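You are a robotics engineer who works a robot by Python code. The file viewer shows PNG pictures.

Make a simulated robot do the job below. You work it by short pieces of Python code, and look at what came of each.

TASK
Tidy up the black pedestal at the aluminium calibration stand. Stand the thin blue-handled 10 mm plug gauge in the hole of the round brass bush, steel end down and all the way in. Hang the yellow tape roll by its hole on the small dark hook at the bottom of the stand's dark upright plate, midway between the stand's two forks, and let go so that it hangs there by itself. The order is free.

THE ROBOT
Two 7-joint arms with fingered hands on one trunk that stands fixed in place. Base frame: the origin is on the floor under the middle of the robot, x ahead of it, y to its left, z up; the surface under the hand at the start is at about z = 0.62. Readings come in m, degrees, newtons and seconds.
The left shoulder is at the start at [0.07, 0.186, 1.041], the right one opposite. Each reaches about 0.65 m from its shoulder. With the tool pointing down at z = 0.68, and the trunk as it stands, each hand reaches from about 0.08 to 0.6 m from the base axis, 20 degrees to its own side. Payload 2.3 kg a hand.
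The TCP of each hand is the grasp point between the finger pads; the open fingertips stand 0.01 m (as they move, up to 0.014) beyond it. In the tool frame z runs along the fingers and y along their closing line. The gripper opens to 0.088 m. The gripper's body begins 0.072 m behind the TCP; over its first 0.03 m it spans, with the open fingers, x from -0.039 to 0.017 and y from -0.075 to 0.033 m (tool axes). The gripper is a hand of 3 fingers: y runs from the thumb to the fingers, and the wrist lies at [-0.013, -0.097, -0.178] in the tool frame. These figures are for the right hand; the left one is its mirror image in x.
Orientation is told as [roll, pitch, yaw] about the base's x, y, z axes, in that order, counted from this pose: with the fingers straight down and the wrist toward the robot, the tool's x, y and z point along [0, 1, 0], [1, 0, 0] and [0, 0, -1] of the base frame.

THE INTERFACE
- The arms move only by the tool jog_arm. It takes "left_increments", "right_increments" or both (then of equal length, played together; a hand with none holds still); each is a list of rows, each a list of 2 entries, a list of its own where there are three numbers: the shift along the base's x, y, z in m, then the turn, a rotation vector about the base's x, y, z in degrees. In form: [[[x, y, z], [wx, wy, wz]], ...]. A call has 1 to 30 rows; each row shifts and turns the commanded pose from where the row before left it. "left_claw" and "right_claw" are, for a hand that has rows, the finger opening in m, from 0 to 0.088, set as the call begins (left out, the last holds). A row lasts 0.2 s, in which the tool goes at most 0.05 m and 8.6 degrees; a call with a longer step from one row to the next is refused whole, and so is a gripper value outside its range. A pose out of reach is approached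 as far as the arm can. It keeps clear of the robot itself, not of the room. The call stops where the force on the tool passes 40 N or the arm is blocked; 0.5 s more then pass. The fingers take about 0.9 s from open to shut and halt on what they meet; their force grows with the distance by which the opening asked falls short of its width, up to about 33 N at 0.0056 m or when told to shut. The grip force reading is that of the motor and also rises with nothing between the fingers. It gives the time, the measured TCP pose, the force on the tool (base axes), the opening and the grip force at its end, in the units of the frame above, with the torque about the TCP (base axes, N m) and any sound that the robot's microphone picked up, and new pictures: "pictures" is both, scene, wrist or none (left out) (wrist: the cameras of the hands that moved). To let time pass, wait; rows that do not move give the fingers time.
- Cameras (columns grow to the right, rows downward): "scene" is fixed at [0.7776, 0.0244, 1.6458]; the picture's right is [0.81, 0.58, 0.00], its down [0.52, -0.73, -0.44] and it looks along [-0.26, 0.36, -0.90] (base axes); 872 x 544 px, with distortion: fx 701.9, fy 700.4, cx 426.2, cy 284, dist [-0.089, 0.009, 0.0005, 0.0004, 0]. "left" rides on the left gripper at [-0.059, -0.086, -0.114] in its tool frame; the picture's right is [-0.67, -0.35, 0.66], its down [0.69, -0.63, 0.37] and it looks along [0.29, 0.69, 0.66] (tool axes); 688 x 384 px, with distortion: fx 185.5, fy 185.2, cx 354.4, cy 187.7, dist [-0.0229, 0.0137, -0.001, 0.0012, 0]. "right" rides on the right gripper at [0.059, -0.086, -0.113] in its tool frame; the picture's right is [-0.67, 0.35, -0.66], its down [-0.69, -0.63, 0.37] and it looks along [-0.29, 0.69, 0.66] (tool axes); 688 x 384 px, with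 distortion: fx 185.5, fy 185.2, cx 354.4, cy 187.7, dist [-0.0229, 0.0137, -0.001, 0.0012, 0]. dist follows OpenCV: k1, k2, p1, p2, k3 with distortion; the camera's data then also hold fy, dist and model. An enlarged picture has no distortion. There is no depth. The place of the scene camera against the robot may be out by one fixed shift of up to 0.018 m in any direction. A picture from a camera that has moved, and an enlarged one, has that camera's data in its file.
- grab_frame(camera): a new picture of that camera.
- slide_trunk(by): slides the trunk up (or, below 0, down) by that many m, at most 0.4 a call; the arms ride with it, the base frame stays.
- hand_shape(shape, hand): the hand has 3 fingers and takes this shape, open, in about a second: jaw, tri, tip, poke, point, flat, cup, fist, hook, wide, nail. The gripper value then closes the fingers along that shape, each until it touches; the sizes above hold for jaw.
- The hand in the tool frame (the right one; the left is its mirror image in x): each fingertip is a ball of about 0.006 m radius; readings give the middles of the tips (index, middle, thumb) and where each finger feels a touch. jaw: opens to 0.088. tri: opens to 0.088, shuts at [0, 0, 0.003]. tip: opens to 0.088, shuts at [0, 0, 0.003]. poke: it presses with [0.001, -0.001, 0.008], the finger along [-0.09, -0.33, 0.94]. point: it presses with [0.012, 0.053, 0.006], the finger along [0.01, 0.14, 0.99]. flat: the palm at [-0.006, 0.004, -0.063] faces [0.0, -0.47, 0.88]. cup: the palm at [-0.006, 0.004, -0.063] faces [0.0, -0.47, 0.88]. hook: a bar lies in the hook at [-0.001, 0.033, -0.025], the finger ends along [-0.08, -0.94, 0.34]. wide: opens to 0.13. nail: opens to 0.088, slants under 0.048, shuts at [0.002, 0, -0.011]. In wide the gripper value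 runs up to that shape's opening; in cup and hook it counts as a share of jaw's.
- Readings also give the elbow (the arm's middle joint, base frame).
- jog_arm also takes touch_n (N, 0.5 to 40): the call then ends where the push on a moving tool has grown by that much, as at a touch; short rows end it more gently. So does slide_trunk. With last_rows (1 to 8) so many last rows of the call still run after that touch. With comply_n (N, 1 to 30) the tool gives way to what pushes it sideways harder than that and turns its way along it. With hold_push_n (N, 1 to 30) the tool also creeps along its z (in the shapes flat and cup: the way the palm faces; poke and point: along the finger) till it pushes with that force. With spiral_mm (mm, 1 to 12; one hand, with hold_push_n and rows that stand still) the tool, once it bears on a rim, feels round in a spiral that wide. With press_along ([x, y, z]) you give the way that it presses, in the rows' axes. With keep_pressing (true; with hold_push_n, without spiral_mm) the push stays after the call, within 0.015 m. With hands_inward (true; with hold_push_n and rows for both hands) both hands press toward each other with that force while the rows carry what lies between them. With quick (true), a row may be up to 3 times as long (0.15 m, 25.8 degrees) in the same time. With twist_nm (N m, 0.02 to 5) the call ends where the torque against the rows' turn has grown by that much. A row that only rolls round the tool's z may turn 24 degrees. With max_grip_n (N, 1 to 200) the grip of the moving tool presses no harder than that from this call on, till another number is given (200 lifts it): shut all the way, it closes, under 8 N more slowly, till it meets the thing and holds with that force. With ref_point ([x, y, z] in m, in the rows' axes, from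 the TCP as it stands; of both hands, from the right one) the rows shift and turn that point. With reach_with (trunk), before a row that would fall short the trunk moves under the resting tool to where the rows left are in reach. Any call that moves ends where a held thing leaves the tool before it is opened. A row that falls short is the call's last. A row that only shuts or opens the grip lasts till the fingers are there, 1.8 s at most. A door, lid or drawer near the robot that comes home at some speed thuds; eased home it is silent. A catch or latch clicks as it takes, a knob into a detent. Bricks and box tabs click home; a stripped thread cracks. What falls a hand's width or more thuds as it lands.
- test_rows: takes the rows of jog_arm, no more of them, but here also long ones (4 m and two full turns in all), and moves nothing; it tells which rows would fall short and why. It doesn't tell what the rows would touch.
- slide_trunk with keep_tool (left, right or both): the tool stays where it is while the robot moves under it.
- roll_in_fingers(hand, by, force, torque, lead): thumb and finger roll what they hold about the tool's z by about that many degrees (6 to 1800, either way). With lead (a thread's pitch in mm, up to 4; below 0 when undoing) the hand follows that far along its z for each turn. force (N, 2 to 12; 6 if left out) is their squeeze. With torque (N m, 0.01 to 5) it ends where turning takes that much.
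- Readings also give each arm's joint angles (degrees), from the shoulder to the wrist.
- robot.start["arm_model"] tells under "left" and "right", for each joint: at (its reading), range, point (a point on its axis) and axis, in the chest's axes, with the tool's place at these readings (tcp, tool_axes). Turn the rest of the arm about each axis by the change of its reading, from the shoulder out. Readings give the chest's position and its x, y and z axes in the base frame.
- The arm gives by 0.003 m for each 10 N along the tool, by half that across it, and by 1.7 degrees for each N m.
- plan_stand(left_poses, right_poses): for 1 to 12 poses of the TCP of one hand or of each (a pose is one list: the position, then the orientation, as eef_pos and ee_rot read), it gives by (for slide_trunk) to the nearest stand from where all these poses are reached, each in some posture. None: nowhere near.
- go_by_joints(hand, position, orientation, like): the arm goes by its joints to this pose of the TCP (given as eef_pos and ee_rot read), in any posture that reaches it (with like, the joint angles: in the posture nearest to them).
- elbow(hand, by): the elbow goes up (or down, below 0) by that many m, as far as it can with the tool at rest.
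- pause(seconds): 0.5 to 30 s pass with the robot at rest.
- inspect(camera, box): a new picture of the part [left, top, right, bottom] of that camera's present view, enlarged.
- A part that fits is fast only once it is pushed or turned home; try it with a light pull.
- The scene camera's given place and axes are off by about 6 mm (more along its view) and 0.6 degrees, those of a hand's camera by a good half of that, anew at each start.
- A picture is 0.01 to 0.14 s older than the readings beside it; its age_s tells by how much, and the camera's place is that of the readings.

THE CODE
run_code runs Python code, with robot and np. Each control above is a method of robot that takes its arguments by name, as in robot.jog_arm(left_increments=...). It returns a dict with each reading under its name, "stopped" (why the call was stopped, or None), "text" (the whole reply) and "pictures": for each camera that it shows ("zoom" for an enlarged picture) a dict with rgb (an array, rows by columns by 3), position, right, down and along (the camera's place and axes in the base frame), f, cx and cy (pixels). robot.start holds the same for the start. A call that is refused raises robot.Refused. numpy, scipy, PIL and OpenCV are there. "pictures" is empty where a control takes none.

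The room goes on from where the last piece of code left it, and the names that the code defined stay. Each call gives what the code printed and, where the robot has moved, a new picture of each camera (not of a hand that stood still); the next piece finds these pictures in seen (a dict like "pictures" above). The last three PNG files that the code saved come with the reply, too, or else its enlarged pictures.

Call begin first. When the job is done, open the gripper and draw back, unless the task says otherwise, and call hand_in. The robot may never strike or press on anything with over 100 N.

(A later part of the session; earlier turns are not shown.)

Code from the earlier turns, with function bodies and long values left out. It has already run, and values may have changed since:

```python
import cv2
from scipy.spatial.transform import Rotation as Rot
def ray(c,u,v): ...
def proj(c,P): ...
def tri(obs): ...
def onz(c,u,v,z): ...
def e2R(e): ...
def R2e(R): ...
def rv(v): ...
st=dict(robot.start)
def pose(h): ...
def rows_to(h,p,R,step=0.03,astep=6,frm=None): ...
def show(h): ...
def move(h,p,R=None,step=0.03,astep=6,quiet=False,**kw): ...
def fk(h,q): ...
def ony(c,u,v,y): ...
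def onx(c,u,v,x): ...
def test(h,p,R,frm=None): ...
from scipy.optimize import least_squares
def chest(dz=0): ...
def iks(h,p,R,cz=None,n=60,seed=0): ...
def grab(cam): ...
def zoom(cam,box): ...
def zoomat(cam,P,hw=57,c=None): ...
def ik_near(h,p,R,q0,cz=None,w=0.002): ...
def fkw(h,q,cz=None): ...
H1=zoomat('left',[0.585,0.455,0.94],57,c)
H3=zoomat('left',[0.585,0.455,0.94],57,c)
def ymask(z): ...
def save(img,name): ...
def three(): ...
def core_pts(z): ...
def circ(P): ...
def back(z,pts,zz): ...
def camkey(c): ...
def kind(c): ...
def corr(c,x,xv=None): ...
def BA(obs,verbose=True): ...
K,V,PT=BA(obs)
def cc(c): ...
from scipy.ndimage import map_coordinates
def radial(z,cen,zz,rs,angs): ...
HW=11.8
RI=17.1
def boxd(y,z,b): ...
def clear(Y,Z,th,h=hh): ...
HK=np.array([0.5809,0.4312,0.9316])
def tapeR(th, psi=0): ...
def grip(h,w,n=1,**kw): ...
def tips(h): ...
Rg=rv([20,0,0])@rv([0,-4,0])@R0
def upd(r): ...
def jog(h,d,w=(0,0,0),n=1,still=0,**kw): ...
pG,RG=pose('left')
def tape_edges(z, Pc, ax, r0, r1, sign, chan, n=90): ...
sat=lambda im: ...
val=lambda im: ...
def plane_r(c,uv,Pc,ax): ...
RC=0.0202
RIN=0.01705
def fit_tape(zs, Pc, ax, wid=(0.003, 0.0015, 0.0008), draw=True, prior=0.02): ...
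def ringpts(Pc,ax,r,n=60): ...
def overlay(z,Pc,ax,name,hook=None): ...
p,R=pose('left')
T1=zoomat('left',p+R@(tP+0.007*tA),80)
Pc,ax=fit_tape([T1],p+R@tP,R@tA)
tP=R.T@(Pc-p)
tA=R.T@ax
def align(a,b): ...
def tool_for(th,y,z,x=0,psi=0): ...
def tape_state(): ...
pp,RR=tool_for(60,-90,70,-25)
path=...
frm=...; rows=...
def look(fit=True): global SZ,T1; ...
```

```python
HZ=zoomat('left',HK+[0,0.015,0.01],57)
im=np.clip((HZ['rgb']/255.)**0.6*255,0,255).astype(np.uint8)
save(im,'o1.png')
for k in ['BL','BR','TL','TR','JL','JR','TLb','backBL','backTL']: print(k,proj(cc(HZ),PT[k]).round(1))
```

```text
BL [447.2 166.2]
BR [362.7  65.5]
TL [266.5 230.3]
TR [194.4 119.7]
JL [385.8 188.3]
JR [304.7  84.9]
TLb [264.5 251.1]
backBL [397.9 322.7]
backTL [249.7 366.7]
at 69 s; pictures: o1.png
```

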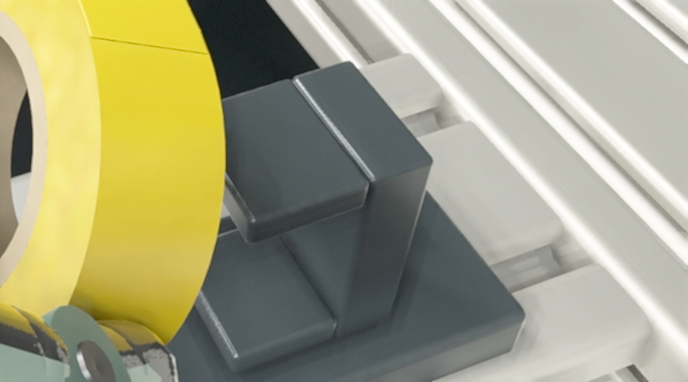

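```python
hookobs=[('BL',433,160),('BR',350,60),('TL',252,223),('JL',371,182),('JR',292,78),('TLb',249,244),('backTL',236,360)]
def shifted(c,x,p):
    d=cc(c);Rr=Rot.from_rotvec(x[3:6]).as_matrix()
    d['position']=p+x[:3]+Rr@(d['position']-p)
    for k in('right','down','along'): d[k]=Rr@d[k]
    return d
def plane_r2(c,uv,Pc,ax):
    d=np.array(c['along'])+np.outer((uv[:,0]-c['cx'])/c['f'],c['right'])+np.outer((uv[:,1]-c['cy'])/c['f'],c['down'])
    o=np.array(c['position']);P=o+d*(((Pc-o)@ax)/(d@ax))[:,None];return np.linalg.norm(P-Pc,axis=1)
def edges_of(z,Pc,ax,prior):
    P1,a1=fit_tape([z],Pc,ax,prior=prior);w=0.0008
    return [(tape_edges(z,P1,a1,RC-w,RC+w,1,sat),RC),(tape_edges(z,P1,a1,RIN-w,RIN+w,1,val),RIN)]
def joint(hookobs=None,HZ=None,off0=np.zeros(6),sig=0.003,sigr=0.006,tsig=0.003):
    p,R=pose('left');Pc,ax=p+R@tP,R@tA
    Eh=edges_of(T1,Pc,ax,0.02);Es=edges_of(SZ,Pc+off0[:3],ax,0.002)
    e1=np.cross(tA,[0,1,0]);e1/=np.linalg.norm(e1);e2=np.cross(tA,e1)
    def un(x):
        Rr=Rot.from_rotvec(x[3:6]).as_matrix();a=tA+x[9]*e1+x[10]*e2;a/=np.linalg.norm(a)
        return tP+x[6:9],a,p+x[:3]+Rr@R@(tP+x[6:9]),Rr@R@a
    def f(x):
        _,_,P,a=un(x);ch=shifted(T1,x,p);cs=cc(SZ)
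        r=[(x[:3]-off0[:3])/sig,(x[3:6]-off0[3:])/sigr,x[6:9]/tsig,x[9:]/0.05]
        r+=[(plane_r2(ch,uv,P,a)-rr)/0.0004 for uv,rr in Eh if len(uv)]+[(plane_r2(cs,uv,P,a)-rr)/0.0004 for uv,rr in Es if len(uv)]
        if hookobs:
            c2=shifted(HZ,x,p);r+=[(proj(c2,PT[k])-[u,v])/1.5 for k,u,v in hookobs]
        return np.concatenate(r)
    r=least_squares(f,np.r_[off0,np.zeros(5)],loss='soft_l1',x_scale=1e-3)
    t_,a_,P,a=un(r.x);C=(P+0.0095*a-HK)*1e3;th=np.degrees(np.arctan2(-a[2],a[1]))
    print('hand off mm',r.x[:3]*1e3,'deg',np.degrees(r.x[3:6]),'tape in tool d',r.x[6:9]*1e3,np.degrees(r.x[9:]),'cost',r.cost)
    h=np.sqrt(RI**2-min(HW+abs(C[0]),17)**2)
    print('TRUE tape x %.1f y %.1f z %.1f th %.1f side %.1f clear %.1f'%(*C,th,np.degrees(np.arcsin(a[0])),clear(np.array(C[1]),np.array(C[2]),th,h)))
    if hookobs: print('hook res',r.fun[-2*len(hookobs):]*1.5)
    return r.x[:6],t_,a_,P,a
off,t_,a_,Pw,aw=joint(hookobs,HZ)
```

```text
fit n 158 inl 147
fit n 104 inl 101
hand off mm [-1.5424  0.988  -1.5698] deg [-0.2693 -0.1249  0.0657] tape in tool d [-0.2208 -1.3379 -0.7252] [-0.7355 -0.4099] cost 11.147694344247107
TRUE tape x -1.0 y -18.0 z 62.6 th 59.3 side 0.8 clear 28.9
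hook res [-0.2355 -0.1034  0.005  -0.206  -0.2056 -0.3193  0.2209 -0.4616 -0.1024
  0.7533  0.9479 -0.3819 -0.0997  0.0125]
at 69 s; pictures: none, as the robot has not moved
```

```python
tP,tA=t_,a_
def tool_for(th,y,z,x=0,psi=0):
    Rl=align(Rg@tA,np.array([0,0,-1.]))@Rg
    R=rv([90-th,0,0])@rv([0,0,psi])@Rl
    return HK+np.array([x,y,z])/1e3-R@(tP+0.0095*tA)-off[:3],Rot.from_rotvec(-off[3:]).as_matrix()@R
def tape_state():
    p,R=pose('left');p=p+off[:3];R=Rot.from_rotvec(off[3:]).as_matrix()@R
    C=(p+R@(tP+0.0095*tA)-HK)*1e3;a=R@tA
    th=np.degrees(np.arctan2(-a[2],a[1]));yaw=np.degrees(np.arcsin(a[0]))
    h=np.sqrt(RI**2-(HW+abs(C[0]))**2) if abs(C[0])<5 else 0
    print('tape x %.1f y %.1f z %.1f th %.1f side %.1f | clear %.1f (centred %.1f)'%(*C,th,yaw,clear(np.array(C[1]),np.array(C[2]),th,h),clear(np.array(C[1]),np.array(C[2]),th)),'F',st.get('left_mean force',st['left_wrist_force']),'w',st['left_gripper_width'],'q4',st['left_joint angles'][3])
    return C,th
def step_to(tgt,h='left',gain=1.0,step=0.003,astep=1.5,still=4,**kw):
    p,R=pose(h);d=(tgt[0]-p)*gain;w=Rot.from_matrix(tgt[1]@R.T).as_rotvec(degrees=True)*gain
    n=int(max(1,np.ceil(np.linalg.norm(d)/step),np.ceil(np.linalg.norm(w)/astep)))
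    r=jog(h,d,w,n,still,**kw)
    p2,R2=pose(h);print('  cmd',(d*1e3).round(1),w.round(1),'got',((p2-p)*1e3).round(1),Rot.from_matrix(R2@R.T).as_rotvec(degrees=True).round(1))
    return r
for wp in [(60,-12,55),(60,-8,48),(60,-5,42),(60,-3,38),(60,-3,38),(60,-1.5,33)]:
    r=step_to(tool_for(*wp),touch_n=2.5);tape_state()
    if r['stopped']: break
def look():
    global T1,SZ
    p,R=pose('left');c=grab('left')
    T1=zoomat('left',(p+R@tP+HK+[0,0,0.015])/2,80,c)
    SZ=zoomat('scene',HK+[0,0,0.02],73)
    Pc,ax=p+R@tP,R@tA
    Rr=Rot.from_rotvec(off[3:]).as_matrix()
    overlay(T1,Pc,ax,'o1.png',-(off[:3]+np.cross(off[3:],HK-p)));overlay(SZ,p+off[:3]+Rr@R@tP,Rr@ax,'o2.png',np.zeros(3))
look()
_=joint(off0=off,sig=0.001,sigr=0.002,tsig=0.0005)
```

```text
cmd [ 1.1  6.  -7.6] [-0.7  0.7  0.4] got [ 1.2  6.6 -7.3] [-0.6  1.1  0.6]
tape x 0.1 y -11.4 z 55.3 th 60.0 side -0.4 | clear 20.0 (centred 20.0) F [0.08, 0.24, -0.45] w 0.0549 q4 38.6
  cmd [-0.1  3.4 -7.3] [-0.  -0.4 -0.2] got [-0.7  2.5 -8.3] [-0.1 -0.7 -0.1]
tape x -0.6 y -9.0 z 47.0 th 60.1 side 0.2 | clear 13.7 (centred 14.0) F [0.01, -0.27, 0.11] w 0.0549 q4 42.0
  cmd [ 0.6  3.9 -5. ] [ 0.1  0.3 -0.1] got [ 1.7  5.5 -4.1] [ 0.1  0.3 -0.3]
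tape x 1.1 y -3.4 z 42.9 th 60.0 side 0.1 | clear 8.4 (centred 9.4) F [-0.13, 0.12, -0.62] w 0.0549 q4 40.1
  cmd [-1.1  0.4 -4.9] [ 0.  -0.   0.2] got [-2.2  0.4 -5.9] [0. 0. 0.]
tape x -1.1 y -3.0 z 37.0 th 60.0 side 0.1 | clear 6.9 (centred 8.0) F [0.07, -0.03, -0.42] w 0.0549 q4 42.7
  cmd [1.1 0.  1. ] [ 0.  -0.   0.2] got [ 1.1 -0.4  1.6] [0.  0.1 0.5]
tape x 0.0 y -3.4 z 38.6 th 60.0 side -0.2 | clear 8.6 (centred 8.6) F [-0.14, 0.08, -0.13] w 0.0549 q4 40.4
  cmd [-0.   1.9 -5.6] [ 0.  -0.1 -0.3] got [ 0.2  2.1 -6. ] [0.2 0.1 0. ]
tape x 0.2 y -1.3 z 32.6 th 59.8 side -0.3 | clear 7.1 (centred 7.3) F [-0.19, -0.1, -0.39] w 0.0549 q4 41.1
fit n 161 inl 156
fit n 100 inl 99
hand off mm [-1.1821  0.2203 -1.7427] deg [-0.2666 -0.1127  0.0729] tape in tool d [ 0.0568 -0.0878  1.7907] [-0.4427 -0.1979] cost 9.699973706043995
TRUE tape x 0.6 y -0.6 z 31.4 th 59.4 side -0.1 clear 5.9
at 78 s; pictures: scene, left, o1.png, o2.png
```

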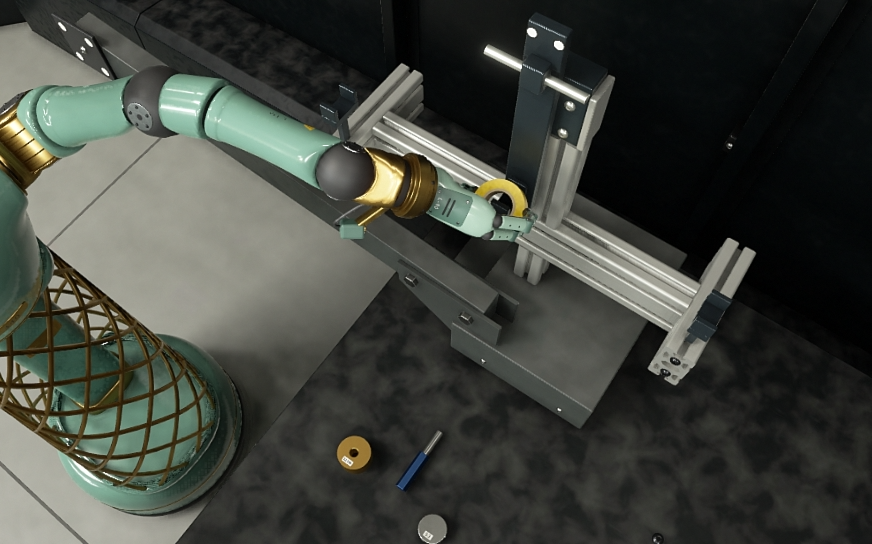

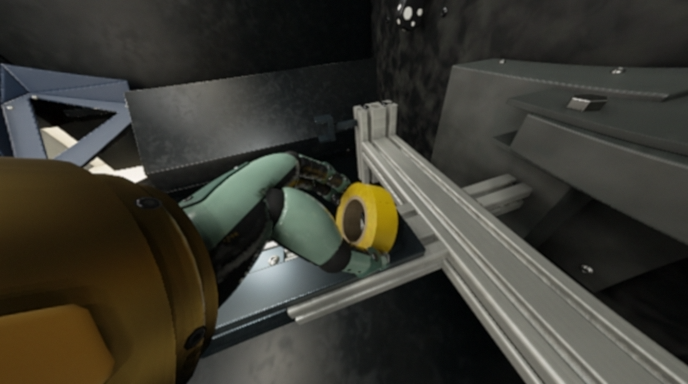

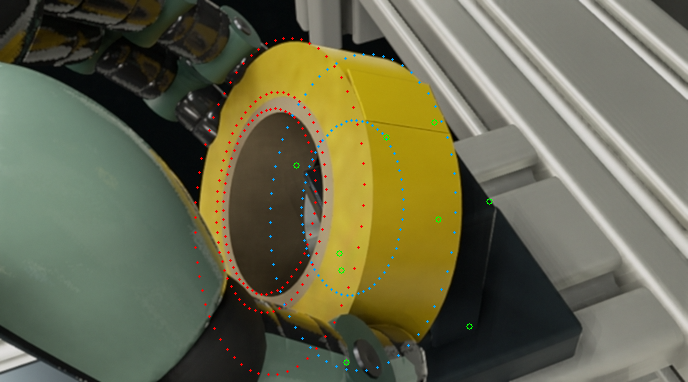

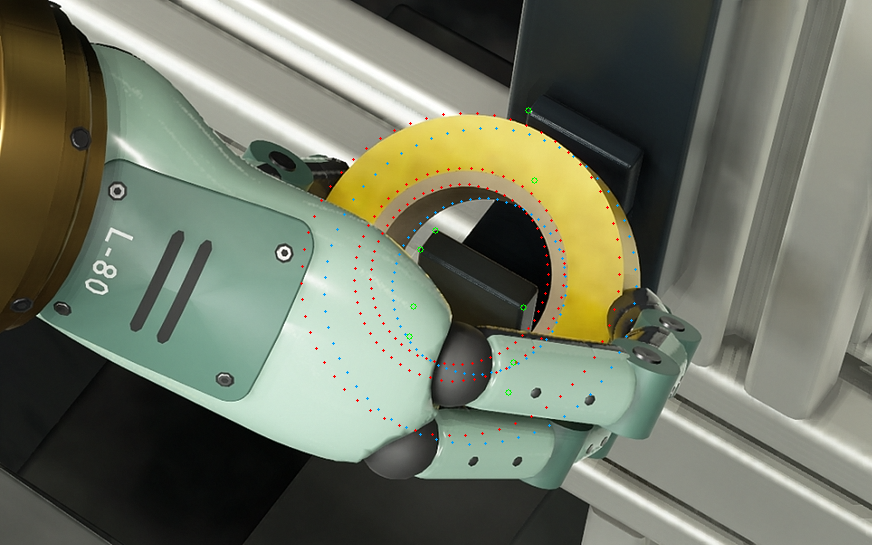

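```python
p,R=pose('left')
print(R.T@(T1['position']-p),R.T@T1['along'],R.T@T1['right'])
def incam(z,Pc,ax):
    c=cc(z);M=np.array([c['right'],c['down'],c['along']]);return M@(Pc-c['position'])*1e3,M@ax
P1,a1=fit_tape([T1],p+R@tP,R@tA);print(incam(T1,P1,a1),R.T@(P1-p)*1e3)
print(st['left_fingertips'],st.get('left_touch'))
upd(robot.pause(seconds=3))
p,R=pose('left');T2=zoomat('left',(p+R@tP+HK+[0,0,0.015])/2,80)
P1,a1=fit_tape([T2],p+R@tP,R@tA);print(incam(T2,P1,a1),R.T@(P1-p)*1e3)
print(st['left_fingertips'],st.get('left_touch'));tape_state()
print(tP*1e3)
```

```text
[-0.0582 -0.0869 -0.1128] [0.2835 0.6958 0.66  ] [-0.671  -0.3478  0.655 ]
fit n 161 inl 156
(array([ -1.1609,  26.223 , 149.1983]), array([0.8526, 0.1566, 0.4987])) [ 1.6433  0.5173 -4.8725]
[[-0.0061, 0.0352, 0.0031], [0.0093, 0.0341, 0.0037], [0.0002, -0.033, 0.0019]] [[-0.005, 0.0322, 0.0033], [0.0083, 0.0309, 0.0031], [-0.001, -0.0293, 0.002]]
fit n 160 inl 152
(array([ -1.162 ,  26.2344, 149.2174]), array([0.8526, 0.1573, 0.4986])) [ 1.6511  0.5295 -4.8599]
[[-0.0061, 0.0352, 0.0031], [0.0093, 0.0341, 0.0037], [0.0002, -0.033, 0.0019]] [[-0.0048, 0.0331, 0.004], [0.009, 0.0306, 0.0031], [-0.0013, -0.0289, 0.0023]]
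tape x 0.2 y -1.3 z 32.6 th 59.8 side -0.3 | clear 7.1 (centred 7.3) F [-0.03, -0.06, -0.2] w 0.0549 q4 41.1
[ 1.4457  0.3975 -6.9228]
at 81 s; pictures: scene, 156_zoom.png
```

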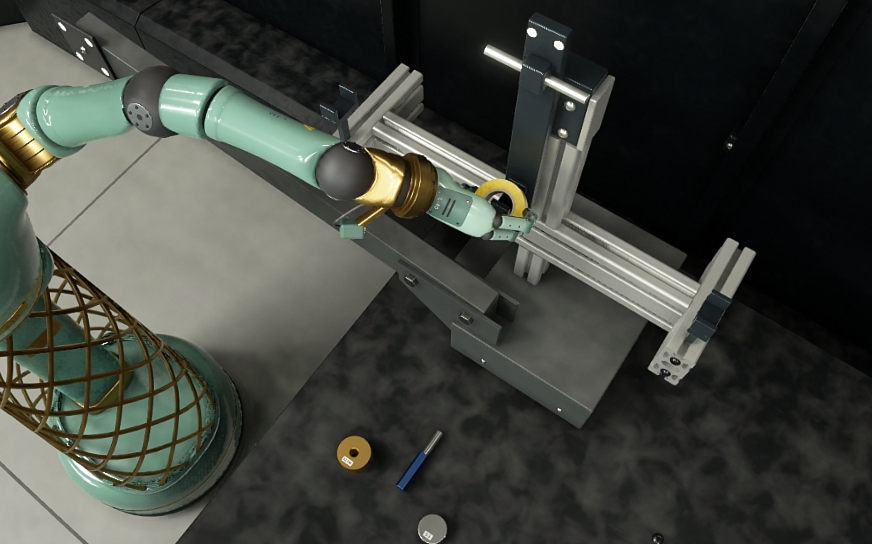

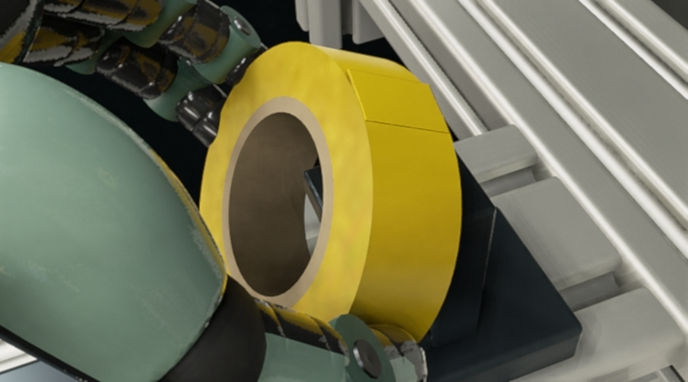

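```python
def gam(z,g=0.6): return np.clip((z['rgb']/255.)**g*255,0,255).astype(np.uint8)
HZ2=zoomat('left',HK+[-0.005,0.02,0.0],57)
save(gam(HZ2),'o1.png');save(gam(H1),'o2.png');save(gam(H3),'o3.png')
for k in ['BL','backBL','TR','TL']: print(k,proj(cc(HZ2),PT[k]).round(1))
```

```text
BL [369.7 139. ]
backBL [339.2 310.8]
TR [100.3  88.4]
TL [162.  211.8]
at 81 s; pictures: o1.png, o2.png, o3.png
```

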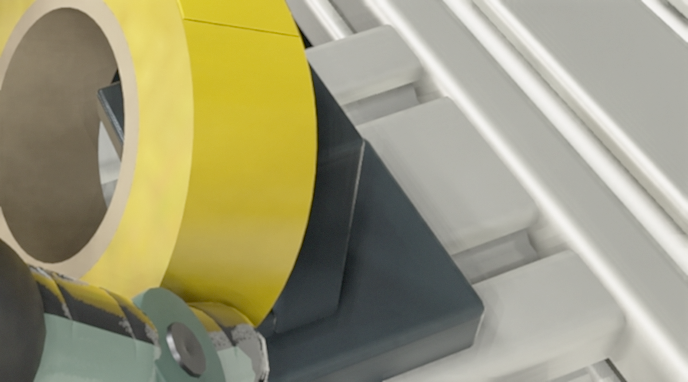

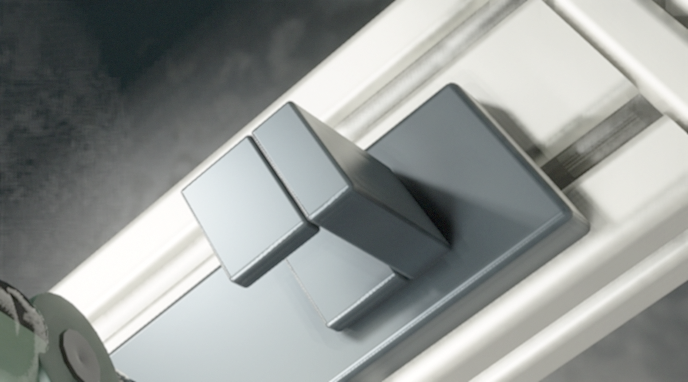

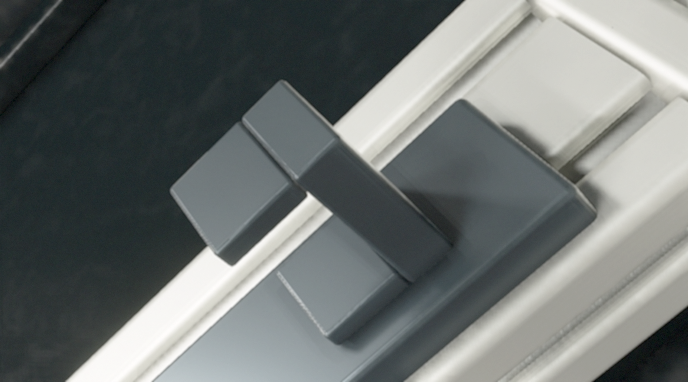

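```python
def refined(z,picks):
    p=cc(z)['position']
    r=least_squares(lambda x:np.concatenate([x[:3]/0.001,x[3:]/0.003]+[(proj(shifted(z,x,p),PT[k])-[u,v])/1.5 for k,u,v in picks]),np.zeros(6),x_scale=1e-3)
    return shifted(z,r.x,p)
cHZ=refined(HZ,hookobs);cHZ2=refined(HZ2,[('BL',364,138),('backBL',337,310),('TR',96,90)])
for k,o in {'PF':[(cHZ2,484,309),(cHZ,525,315),(cc(H1),573,213),(cc(H3),580,192)],'PB':[(cHZ2,473,347),(cHZ,512,351),(cc(H1),591,229),(cc(H3),598,215)]}.items():
    PT[k],e=tri(o);print(k,PT[k],e)
tP=np.array([0.0016,0.0009,-0.0060])
T1=T2
off,t_,a_,Pw,aw=joint([('BL',364,138),('backBL',337,310),('TR',96,90),('PF',484,309),('PB',473,347)],HZ2,sig=0.0015,sigr=0.004,tsig=0.003)
tA=a_
def setcur(Pw,aw):
    global cur
    C=(Pw+0.0095*aw-HK)*1e3;cur=np.array([np.degrees(np.arctan2(-aw[2],aw[1])),C[1],C[2],C[0]])
setcur(Pw,aw);print(cur)
def go(th,y,z,x=0,step=1.5,astep=1.5,touch=2.5,still=5,**kw):
    # commanded increments from the believed state, turning about the tape's centre
    global cur
    p,R=pose('left');ref=R@(tP+0.0095*tA)
    d=np.array([x-cur[3],y-cur[1],z-cur[2]])/1e3;w=np.array([cur[0]-th,0,0])
    n=int(max(1,np.ceil(np.linalg.norm(d)*1e3/step),np.ceil(abs(w[0])/astep)))
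    r=jog('left',d,w,n,still,ref_point=ref.tolist(),touch_n=touch,**kw)
    cur=np.array([th,y,z,x],float)
    tape_state();return r
off=np.zeros(6)
for wp in [(60,1,24),(59,2.3,19)]:
    r=go(*wp)
    if r['stopped']: break
def look():
    global T1,SZ,HZ2
    p,R=pose('left');c=grab('left')
    T1=zoomat('left',p+R@(tP+0.005*tA),80,c)
    HZ2=zoomat('left',HK+[-0.005,0.02,0.0],57,c)
    SZ=zoomat('scene',HK+[0,0,0.02],73)
    im=gam(HZ2)
    for k in ['BL','backBL','TR','TL','PF','PB']: print(k,proj(cc(HZ2),PT[k]).round(0),end='; ')
    print()
    save(im,'o1.png');save(gam(SZ,0.75),'o2.png')
look()
_=joint(sig=0.0012,sigr=0.003)
```

```text
PF [0.5622 0.4792 0.9079] [0.0004, 0.0005, 0.0002, 0.0004]
PB [0.5617 0.4894 0.9084] [0.0006, 0.0004, 0.0001, 0.0006]
fit n 160 inl 152
fit n 101 inl 98
hand off mm [-0.888  -0.8262 -0.2963] deg [-0.0877  0.0137 -0.099 ] tape in tool d [-0.0079 -0.4772  1.0199] [-0.4882 -0.2306] cost 10.34487196332941
TRUE tape x 1.0 y -1.5 z 32.8 th 59.1 side -0.1 clear 6.2
hook res [-0.1865  0.8219 -2.7038  0.1192  0.6242 -1.4074  0.6198  0.5181  0.6976
 -2.7053]
[59.1335 -1.5083 32.8099  1.0395]
tape x 1.1 y 1.8 z 25.1 th 60.1 side 0.2 | clear 3.3 (centred 4.2) F [-0.03, -0.04, -0.41] w 0.0568 q4 42.4
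tape x 1.9 y 3.0 z 20.3 th 58.9 side 0.3 | clear 0.8 (centred 2.6) F [0.02, -0.17, -0.28] w 0.0568 q4 44.6
BL [357. 137.]; backBL [344. 313.]; TR [86. 85.]; TL [138. 213.]; PF [501. 312.]; PB [492. 348.]; 
fit n 122 inl 86
fit n 99 inl 97
hand off mm [-6.2482 -2.8299 -1.9178] deg [-0.0004 -0.0326 -0.0224] tape in tool d [0.8182 3.6433 4.7645] [-1.3478  3.7234] cost 36.105897365385346
TRUE tape x -1.0 y 4.4 z 16.2 th 57.4 side -3.4 clear 0.0
at 85 s; pictures: scene, left, o1.png, o2.png
```

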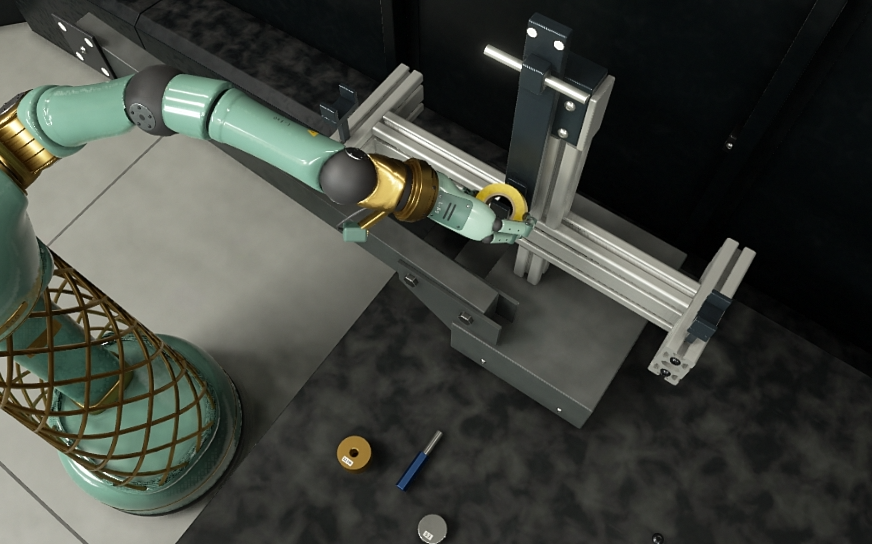

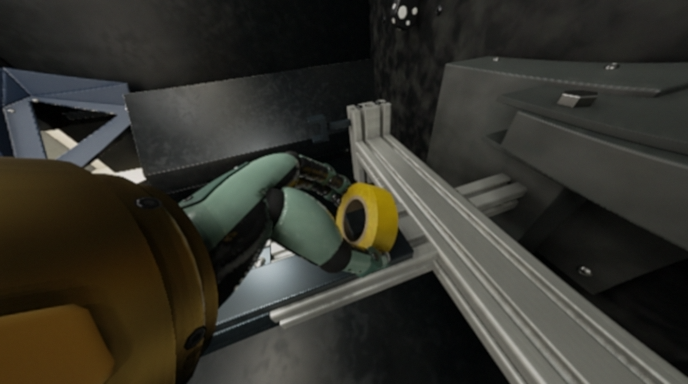

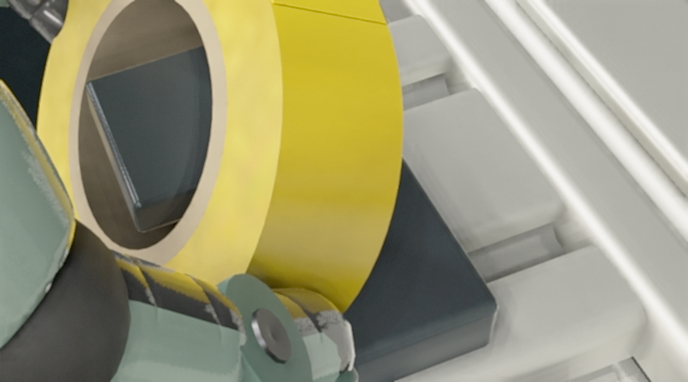

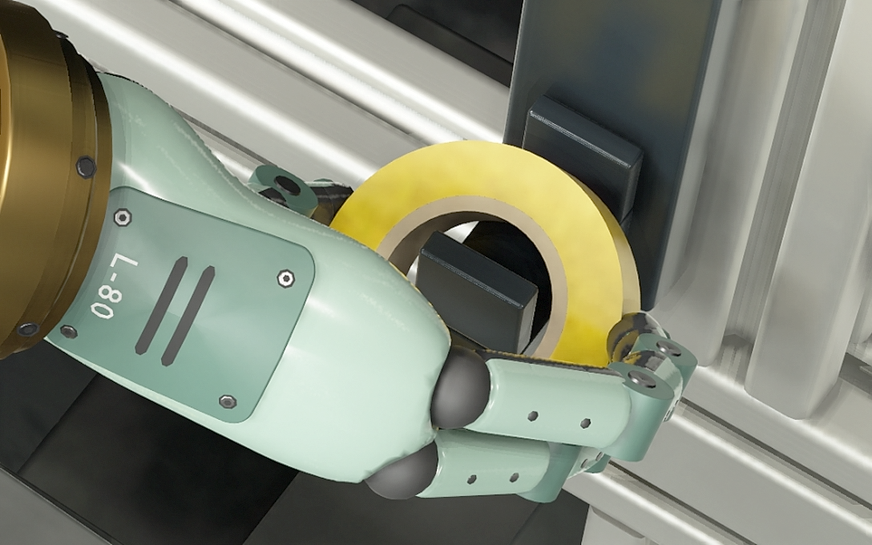

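```python
sat=lambda im:(im[...,1]-im[...,2])/(im[...,1]+60)
p,R=pose('left')
c2=cc(T2);M2=np.array([c2['right'],c2['down'],c2['along']])
tcam=np.array([-1.162,26.2344,149.2174])/1e3;acam=np.array([0.8526,0.1573,0.4986])
def fromcam(z):
    c=cc(z);M=np.array([c['right'],c['down'],c['along']]).T;return c['position']+M@tcam,M@acam
P0,a0=fromcam(T1)
overlay(T1,P0,a0,'o1.png')
P1,a1=fit_tape([T1],P0,a0,wid=(0.002,0.0012,0.0008));print(incam(T1,P1,a1))
overlay(T1,P1,a1,'o2.png')
print(st['left_fingertips'],st.get('left_touch'),st['left_finger_force'])
```

```text
fit n 166 inl 161
(array([ -0.7692,  26.1139, 149.5343]), array([0.846 , 0.1789, 0.5021]))
[[-0.0048, 0.0351, 0.0045], [0.0092, 0.0342, 0.004], [-0.0013, -0.0329, 0.0031]] [[-0.0036, 0.0318, 0.0043], [0.0078, 0.0306, 0.0032], [-0.0025, -0.0287, 0.0022]] 10.1
at 85 s; pictures: o1.png, o2.png
```

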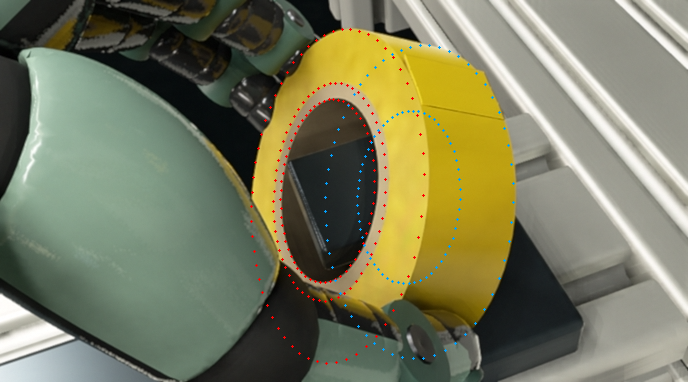

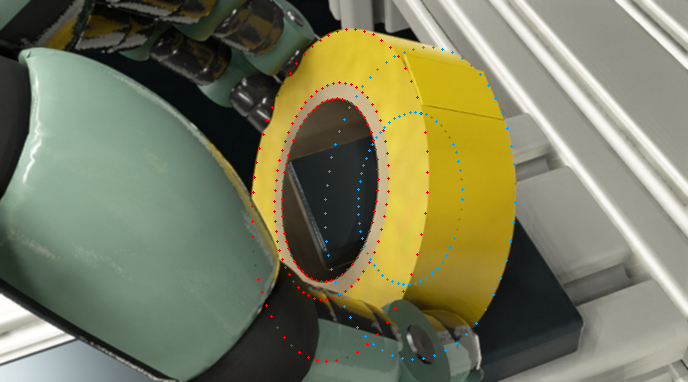

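```python
def joint2(picks=None,upd_cur=False):
    global tcam,acam
    p,R=pose('left')
    P0,a0=fromcam(T1);P1,a1=fit_tape([T1],P0,a0,wid=(0.002,0.0012,0.0008))
    t,a=incam(T1,P1,a1);print('in cam',t,a);tcam,acam=t/1e3,a
    w=0.0008
    Eh=[(tape_edges(T1,P1,a1,RC-w,RC+w,1,sat),RC),(tape_edges(T1,P1,a1,RIN-w,RIN+w,1,val),RIN)]
    P2,a2=fit_tape([SZ],P1,a1,wid=(0.003,0.0015,0.0008),prior=0.002)
    Es=[(tape_edges(SZ,P2,a2,RC-w,RC+w,1,sat),RC),(tape_edges(SZ,P2,a2,RIN-w,RIN+w,1,val),RIN)]
    e1=np.cross(a1,[1,0,0]);e1/=np.linalg.norm(e1);e2=np.cross(a1,e1)
    def un(x):
        a=a1+x[9]*e1+x[10]*e2;return P1+x[6:9],a/np.linalg.norm(a)
    def f(x):
        P,a=un(x);ch=shifted(T1,x,p);cs=cc(SZ)
        r=[x[:3]/0.001,x[3:6]/0.003]
        r+=[(plane_r2(ch,uv,P,a)-rr)/0.0004 for uv,rr in Eh if len(uv)]+[(plane_r2(cs,uv,P,a)-rr)/0.0004 for uv,rr in Es if len(uv)]
        if picks:
            c2=shifted(HZ2,x,p);r+=[(proj(c2,PT[k])-[u,v])/1.5 for k,u,v in picks]
        return np.concatenate(r)
    r=least_squares(f,np.zeros(11),loss='soft_l1',x_scale=1e-3)
    P,a=un(r.x);C=(P+0.0095*a-HK)*1e3;th=np.degrees(np.arctan2(-a[2],a[1]))
    h=np.sqrt(RI**2-min(HW+abs(C[0]),17)**2)
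    print('off',(r.x[:3]*1e3).round(1),np.degrees(r.x[3:6]).round(2),'cost %.1f'%r.cost)
    print('TRUE tape x %.1f y %.1f z %.1f th %.1f side %.1f clear %.1f'%(*C,th,np.degrees(np.arcsin(a[0])),clear(np.array(C[1]),np.array(C[2]),th,h)),'believed',cur)
    if picks: print('res',(r.fun[-2*len(picks):]*1.5).round(1))
    if upd_cur: setcur(P,a)
    return P,a
Pw,aw=joint2([('TR',87,82),('TL',137,212),('PF',497,309),('PB',488,346)],True)
```

```text
fit n 166 inl 161
in cam [ -0.7692  26.1139 149.5343] [0.846  0.1789 0.5021]
fit n 99 inl 98
off [-1.3 -0.8  0.3] [-0.15 -0.07 -0.02] cost 10.1
TRUE tape x 0.2 y 2.9 z 18.7 th 57.8 side -0.3 clear 2.4 believed [59.   2.3 19.   0. ]
res [-0.4 -0.4  0.5 -3.7  0.1 -0.1  0.6 -1.5]
at 85 s; pictures: none, as the robot has not moved
```

```python
for wp in [(56.5,2.8,15.7),(54,3.1,13.5),(50,3.75,12)]:
    r=go(*wp,step=1.0,astep=1.0)
    if r['stopped'] or np.linalg.norm(st['left_mean force'])>2: break
look()
_=joint2()
```

```text
tape x -0.0 y 1.9 z 17.9 th 58.2 side 0.2 | clear 2.4 (centred 2.4) F [0.08, -0.29, -0.23] w 0.0568 q4 46.8
tape x 0.2 y 2.8 z 15.5 th 55.3 side -0.0 | clear 1.8 (centred 2.0) F [-0.2, 0.02, -0.37] w 0.0568 q4 49.1
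tape x 0.3 y 2.6 z 13.1 th 51.1 side -0.1 | clear 0.5 (centred 0.8) F [0.07, -0.09, -0.47] w 0.0568 q4 51.9
BL [339. 147.]; backBL [370. 309.]; TR [ 74. 111.]; TL [120. 243.]; PF [531. 297.]; PB [530. 330.]; 
fit n 146 inl 133
in cam [ -0.9495  26.2727 149.9462] [0.8467 0.1811 0.5004]
fit n 142 inl 130
off [-1.2  0.8  1.2] [-0.02  0.01  0.01] cost 16.7
TRUE tape x -0.6 y 2.7 z 12.8 th 49.9 side -0.6 clear 0.0 believed [50.    3.75 12.    0.  ]
at 91 s; pictures: scene, left, o1.png, o2.png
```

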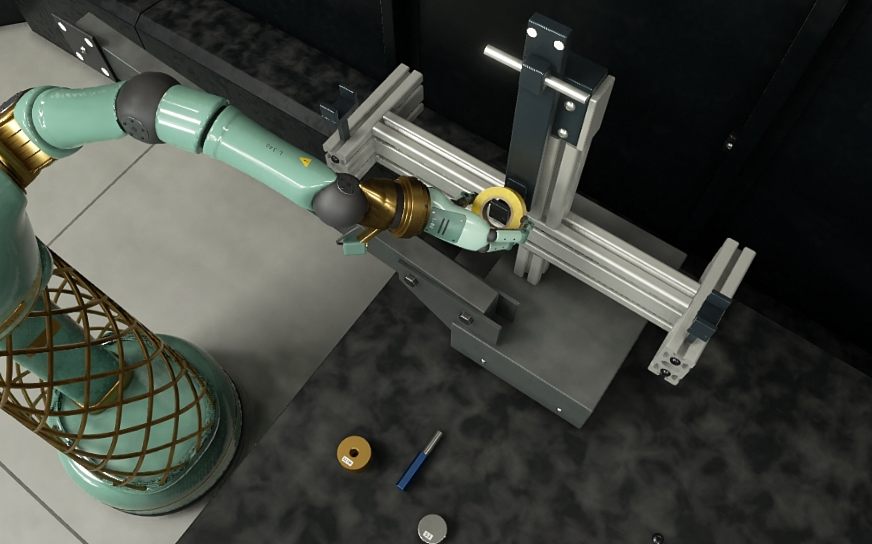

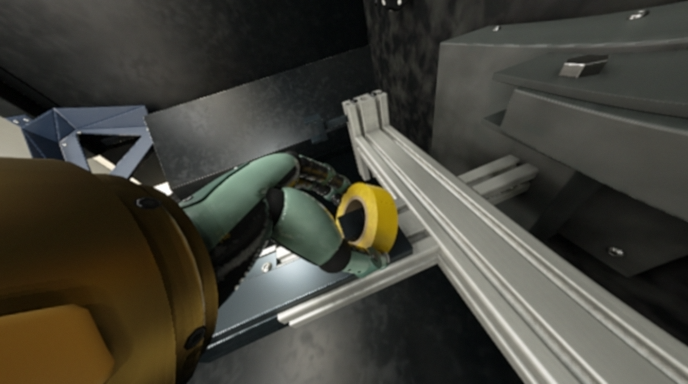

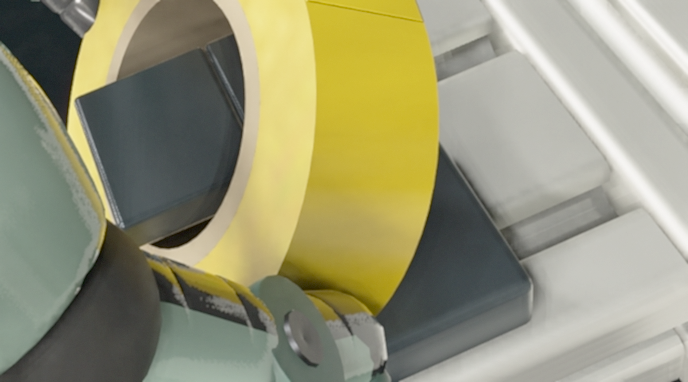

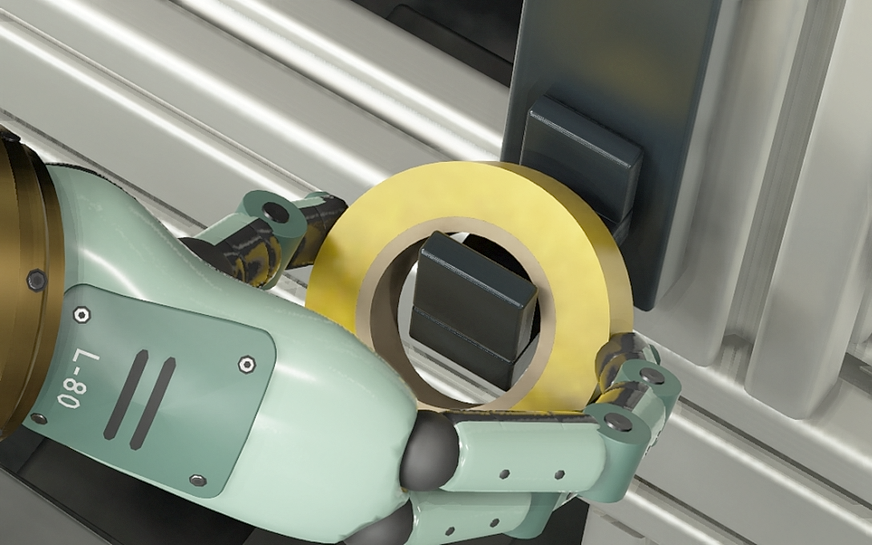

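```python
Pw,aw=joint2([('TR',76,98),('TL',121,228),('JR',204,46),('PF',532,280),('PB',532,317)],True)
for wp in [(49,4.0,11.7),(45,5,10.5),(40,6.25,9)]:
    r=go(*wp,step=1.0,astep=1.0)
    if r['stopped'] or np.linalg.norm(st['left_mean force'])>2: break
look()
_=joint2()
```

```text
fit n 146 inl 133
in cam [ -0.9427  26.2731 149.9957] [0.8469 0.1804 0.5004]
fit n 142 inl 130
off [-1.3  1.1  0.8] [0.18 0.09 0.02] cost 20.5
TRUE tape x -0.8 y 2.9 z 12.4 th 49.7 side -0.6 clear 0.1 believed [50.    3.75 12.    0.  ]
res [-0.5  0.2  0.8 -0.4  0.8 -1.  -0.2  2.8 -1.1 -0. ]
tape x 1.1 y 4.7 z 12.2 th 50.4 side 0.2 | clear -0.1 (centred 1.0) F [0.16, 0.39, -0.41] w 0.0568 q4 51.1
tape x 1.7 y 5.4 z 12.0 th 46.6 side 0.0 | clear -1.6 (centred 0.2) F [-0.49, -0.51, -0.92] w 0.0565 q4 52.3
tape x 2.8 y 7.1 z 8.4 th 41.5 side 0.2 | clear -2.2 (centred 0.4) F [-0.6, -1.18, -1.02] w 0.0563 q4 55.0
BL [313. 153.]; backBL [396. 299.]; TR [ 58. 138.]; TL [100. 271.]; PF [562. 273.]; PB [570. 305.]; 
fit n 141 inl 131
in cam [ -0.8736  26.2869 149.5949] [0.853  0.1701 0.4934]
fit n 171 inl 166
off [-1.5 -0.7  0.3] [-0.04  0.03  0.03] cost 14.3
TRUE tape x 0.5 y 6.8 z 8.9 th 41.1 side -0.5 clear 0.6 believed [40.    6.25  9.    0.  ]
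at 98 s; pictures: scene, left, o1.png, o2.png
```

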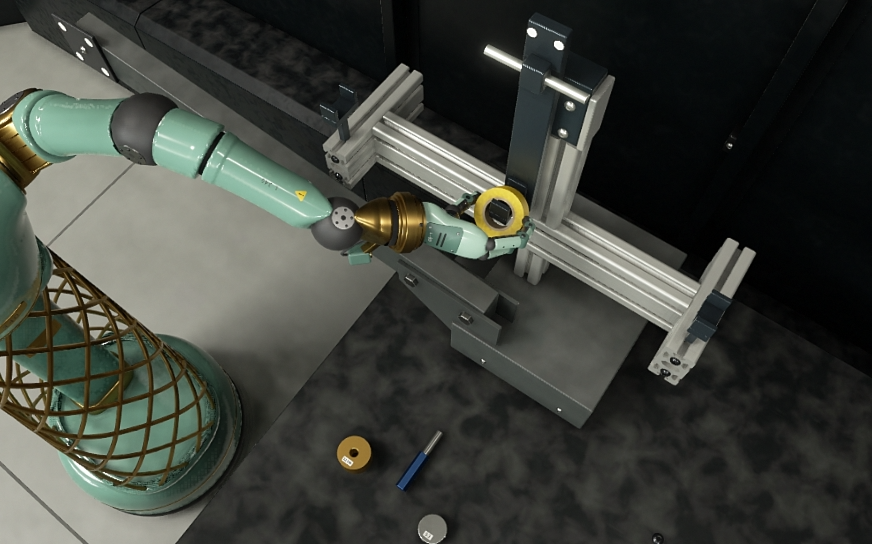

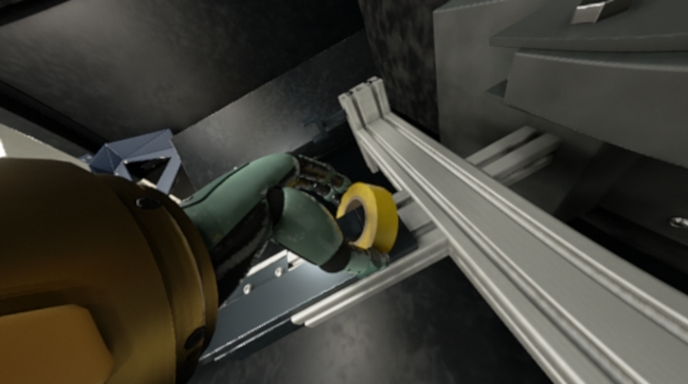

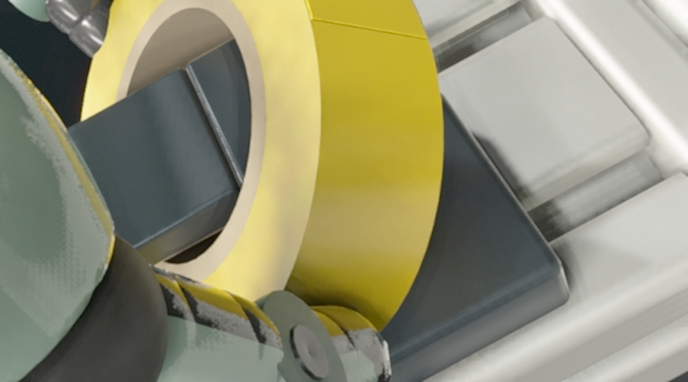

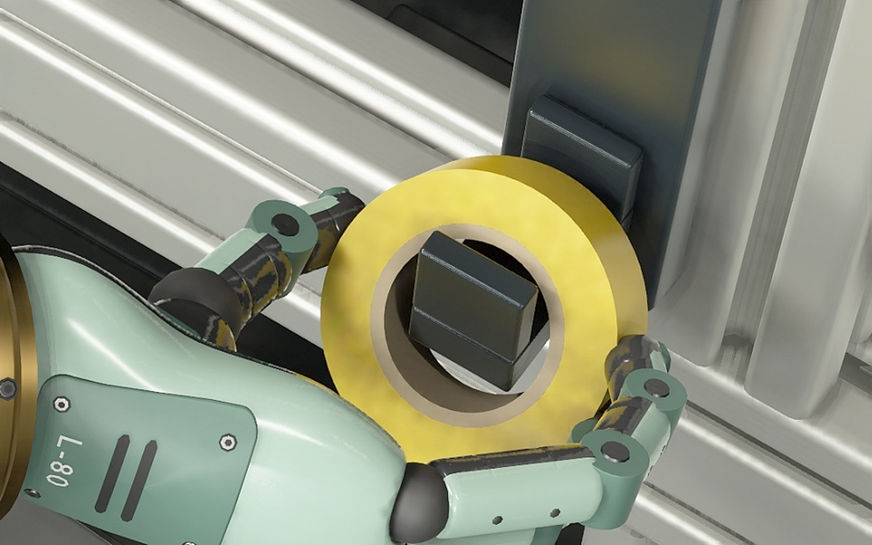

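```python
cur=np.array([41.0,6.9,9.1,0.7])
for wp in [(38,6.8,8.4),(35,7.6,7.6),(30,9.4,6.7),(25,11.2,6.0),(20,13.2,5.8)]:
    r=go(*wp,step=1.0,astep=1.0)
    if r['stopped'] or np.linalg.norm(st['left_mean force'])>2.5: break
look()
_=joint2()
```

```text
tape x 1.2 y 6.0 z 8.3 th 38.8 side 0.2 | clear 0.1 (centred 0.8) F [-0.2, -0.08, -0.06] w 0.0563 q4 56.6
tape x 3.0 y 8.6 z 7.7 th 35.4 side 0.3 | clear -2.6 (centred 1.1) F [-0.04, -0.05, -0.19] w 0.0568 q4 56.7
tape x 1.8 y 9.1 z 7.9 th 30.6 side 0.1 | clear -1.0 (centred 1.0) F [0.27, -0.06, -0.53] w 0.0568 q4 57.4
tape x -0.5 y 10.7 z 5.9 th 25.7 side 0.0 | clear 1.5 (centred 2.0) F [0.0, 0.02, -0.51] w 0.0562 q4 57.2
tape x 0.2 y 13.3 z 6.3 th 20.7 side -0.0 | clear 1.7 (centred 2.0) F [0.1, -0.18, -0.3] w 0.0559 q4 56.1
BL [258. 185.]; backBL [448. 274.]; TR [ 54. 199.]; TL [ 92. 335.]; PF [612. 219.]; PB [641. 244.]; 
fit n 127 inl 122
in cam [ -0.6007  26.0921 149.6395] [0.8526 0.1558 0.4987]
fit n 165 inl 161
off [-2.2 -0.9  0.7] [-0.07  0.03  0.07] cost 11.1
TRUE tape x -0.6 y 13.7 z 5.1 th 21.1 side -0.3 clear 1.6 believed [20.  13.2  5.8  0. ]
at 108 s; pictures: scene, left, o1.png, o2.png
```

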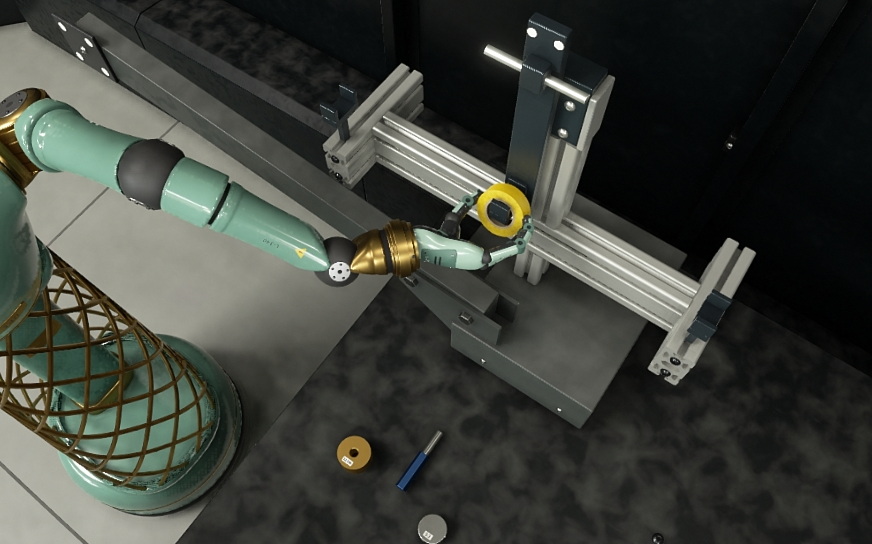

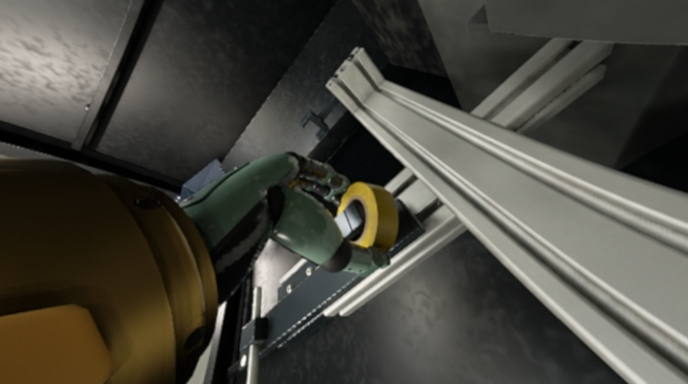

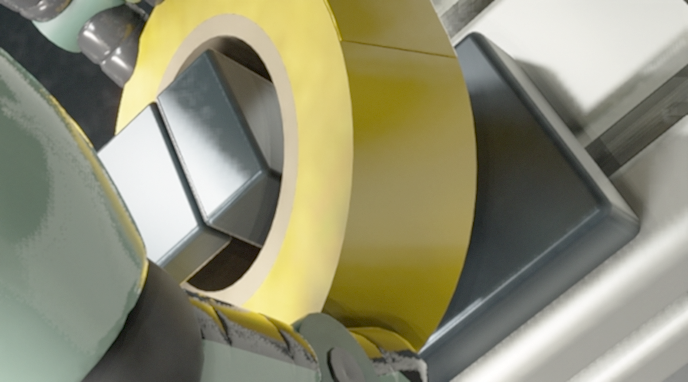

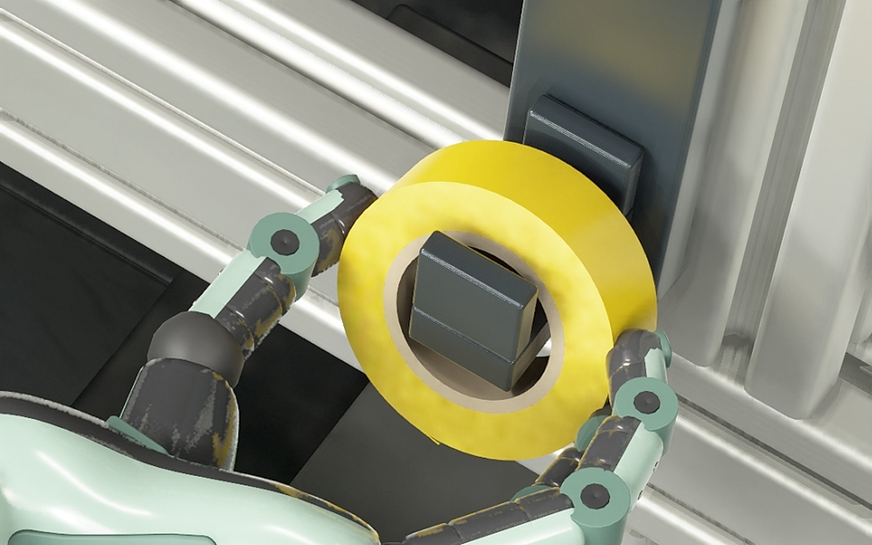

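```python
cur=np.array([21.0,13.5,5.4,-0.3])
for wp in [(15,16.5,5.3),(10,19,4.8),(5,21,3.0)]:
    r=go(*wp,step=1.2,astep=1.2)
    p,R=pose('left');print('cam',p+R@[-0.059,-0.086,-0.114])
    if r['stopped'] or np.linalg.norm(st['left_mean force'])>2.5: break
else:
    for z in [1.5,0.3,-0.7]:
        r=go(5,21,z,step=0.6,touch=2.0)
        if r['stopped'] or st['left_mean force'][2]>0.2: break
look()
_=joint2()
```

```text
tape x 0.8 y 15.9 z 7.3 th 14.4 side 0.1 | clear 1.6 (centred 2.3) F [0.0, -0.12, -0.17] w 0.0563 q4 54.2
cam [0.488  0.34   0.8739]
tape x 2.1 y 18.6 z 7.2 th 9.9 side 0.1 | clear 1.0 (centred 3.3) F [0.04, 0.22, -0.27] w 0.0561 q4 51.9
cam [0.4892 0.3482 0.8658]
tape x 2.0 y 20.5 z 3.2 th 4.6 side -0.0 | clear 1.6 (centred 3.8) F [0.27, 0.14, -0.32] w 0.0561 q4 47.9
cam [0.4894 0.3571 0.8525]
tape x 2.0 y 21.9 z 3.0 th 4.6 side -0.0 | clear 1.4 (centred 3.6) F [0.05, -0.12, -0.3] w 0.0562 q4 47.5
tape x 1.7 y 21.4 z 2.6 th 4.6 side 0.1 | clear 1.4 (centred 3.2) F [0.04, -0.13, -0.73] w 0.0562 q4 47.0
tape x 1.2 y 20.3 z -0.7 th 4.6 side -0.0 | clear -1.3 (centred -0.1) F [-0.35, 0.08, -0.33] w 0.0562 q4 47.0
BL [223. 215.]; backBL [489. 242.]; TR [ 87. 233.]; TL [118. 370.]; PF [631. 170.]; PB [680. 184.]; 
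fit n 131 inl 121
in cam [ -1.1152  26.2348 149.5829] [0.8449 0.1814 0.5033]
fit n 150 inl 117
off [-0.4 -0.2  1.1] [-0.2  -0.    0.01] cost 25.5
TRUE tape x 0.4 y 21.0 z 0.2 th 3.5 side -0.6 clear 0.6 believed [ 5.  21.  -0.7  0. ]
at 119 s; pictures: scene, left, o1.png, o2.png
```

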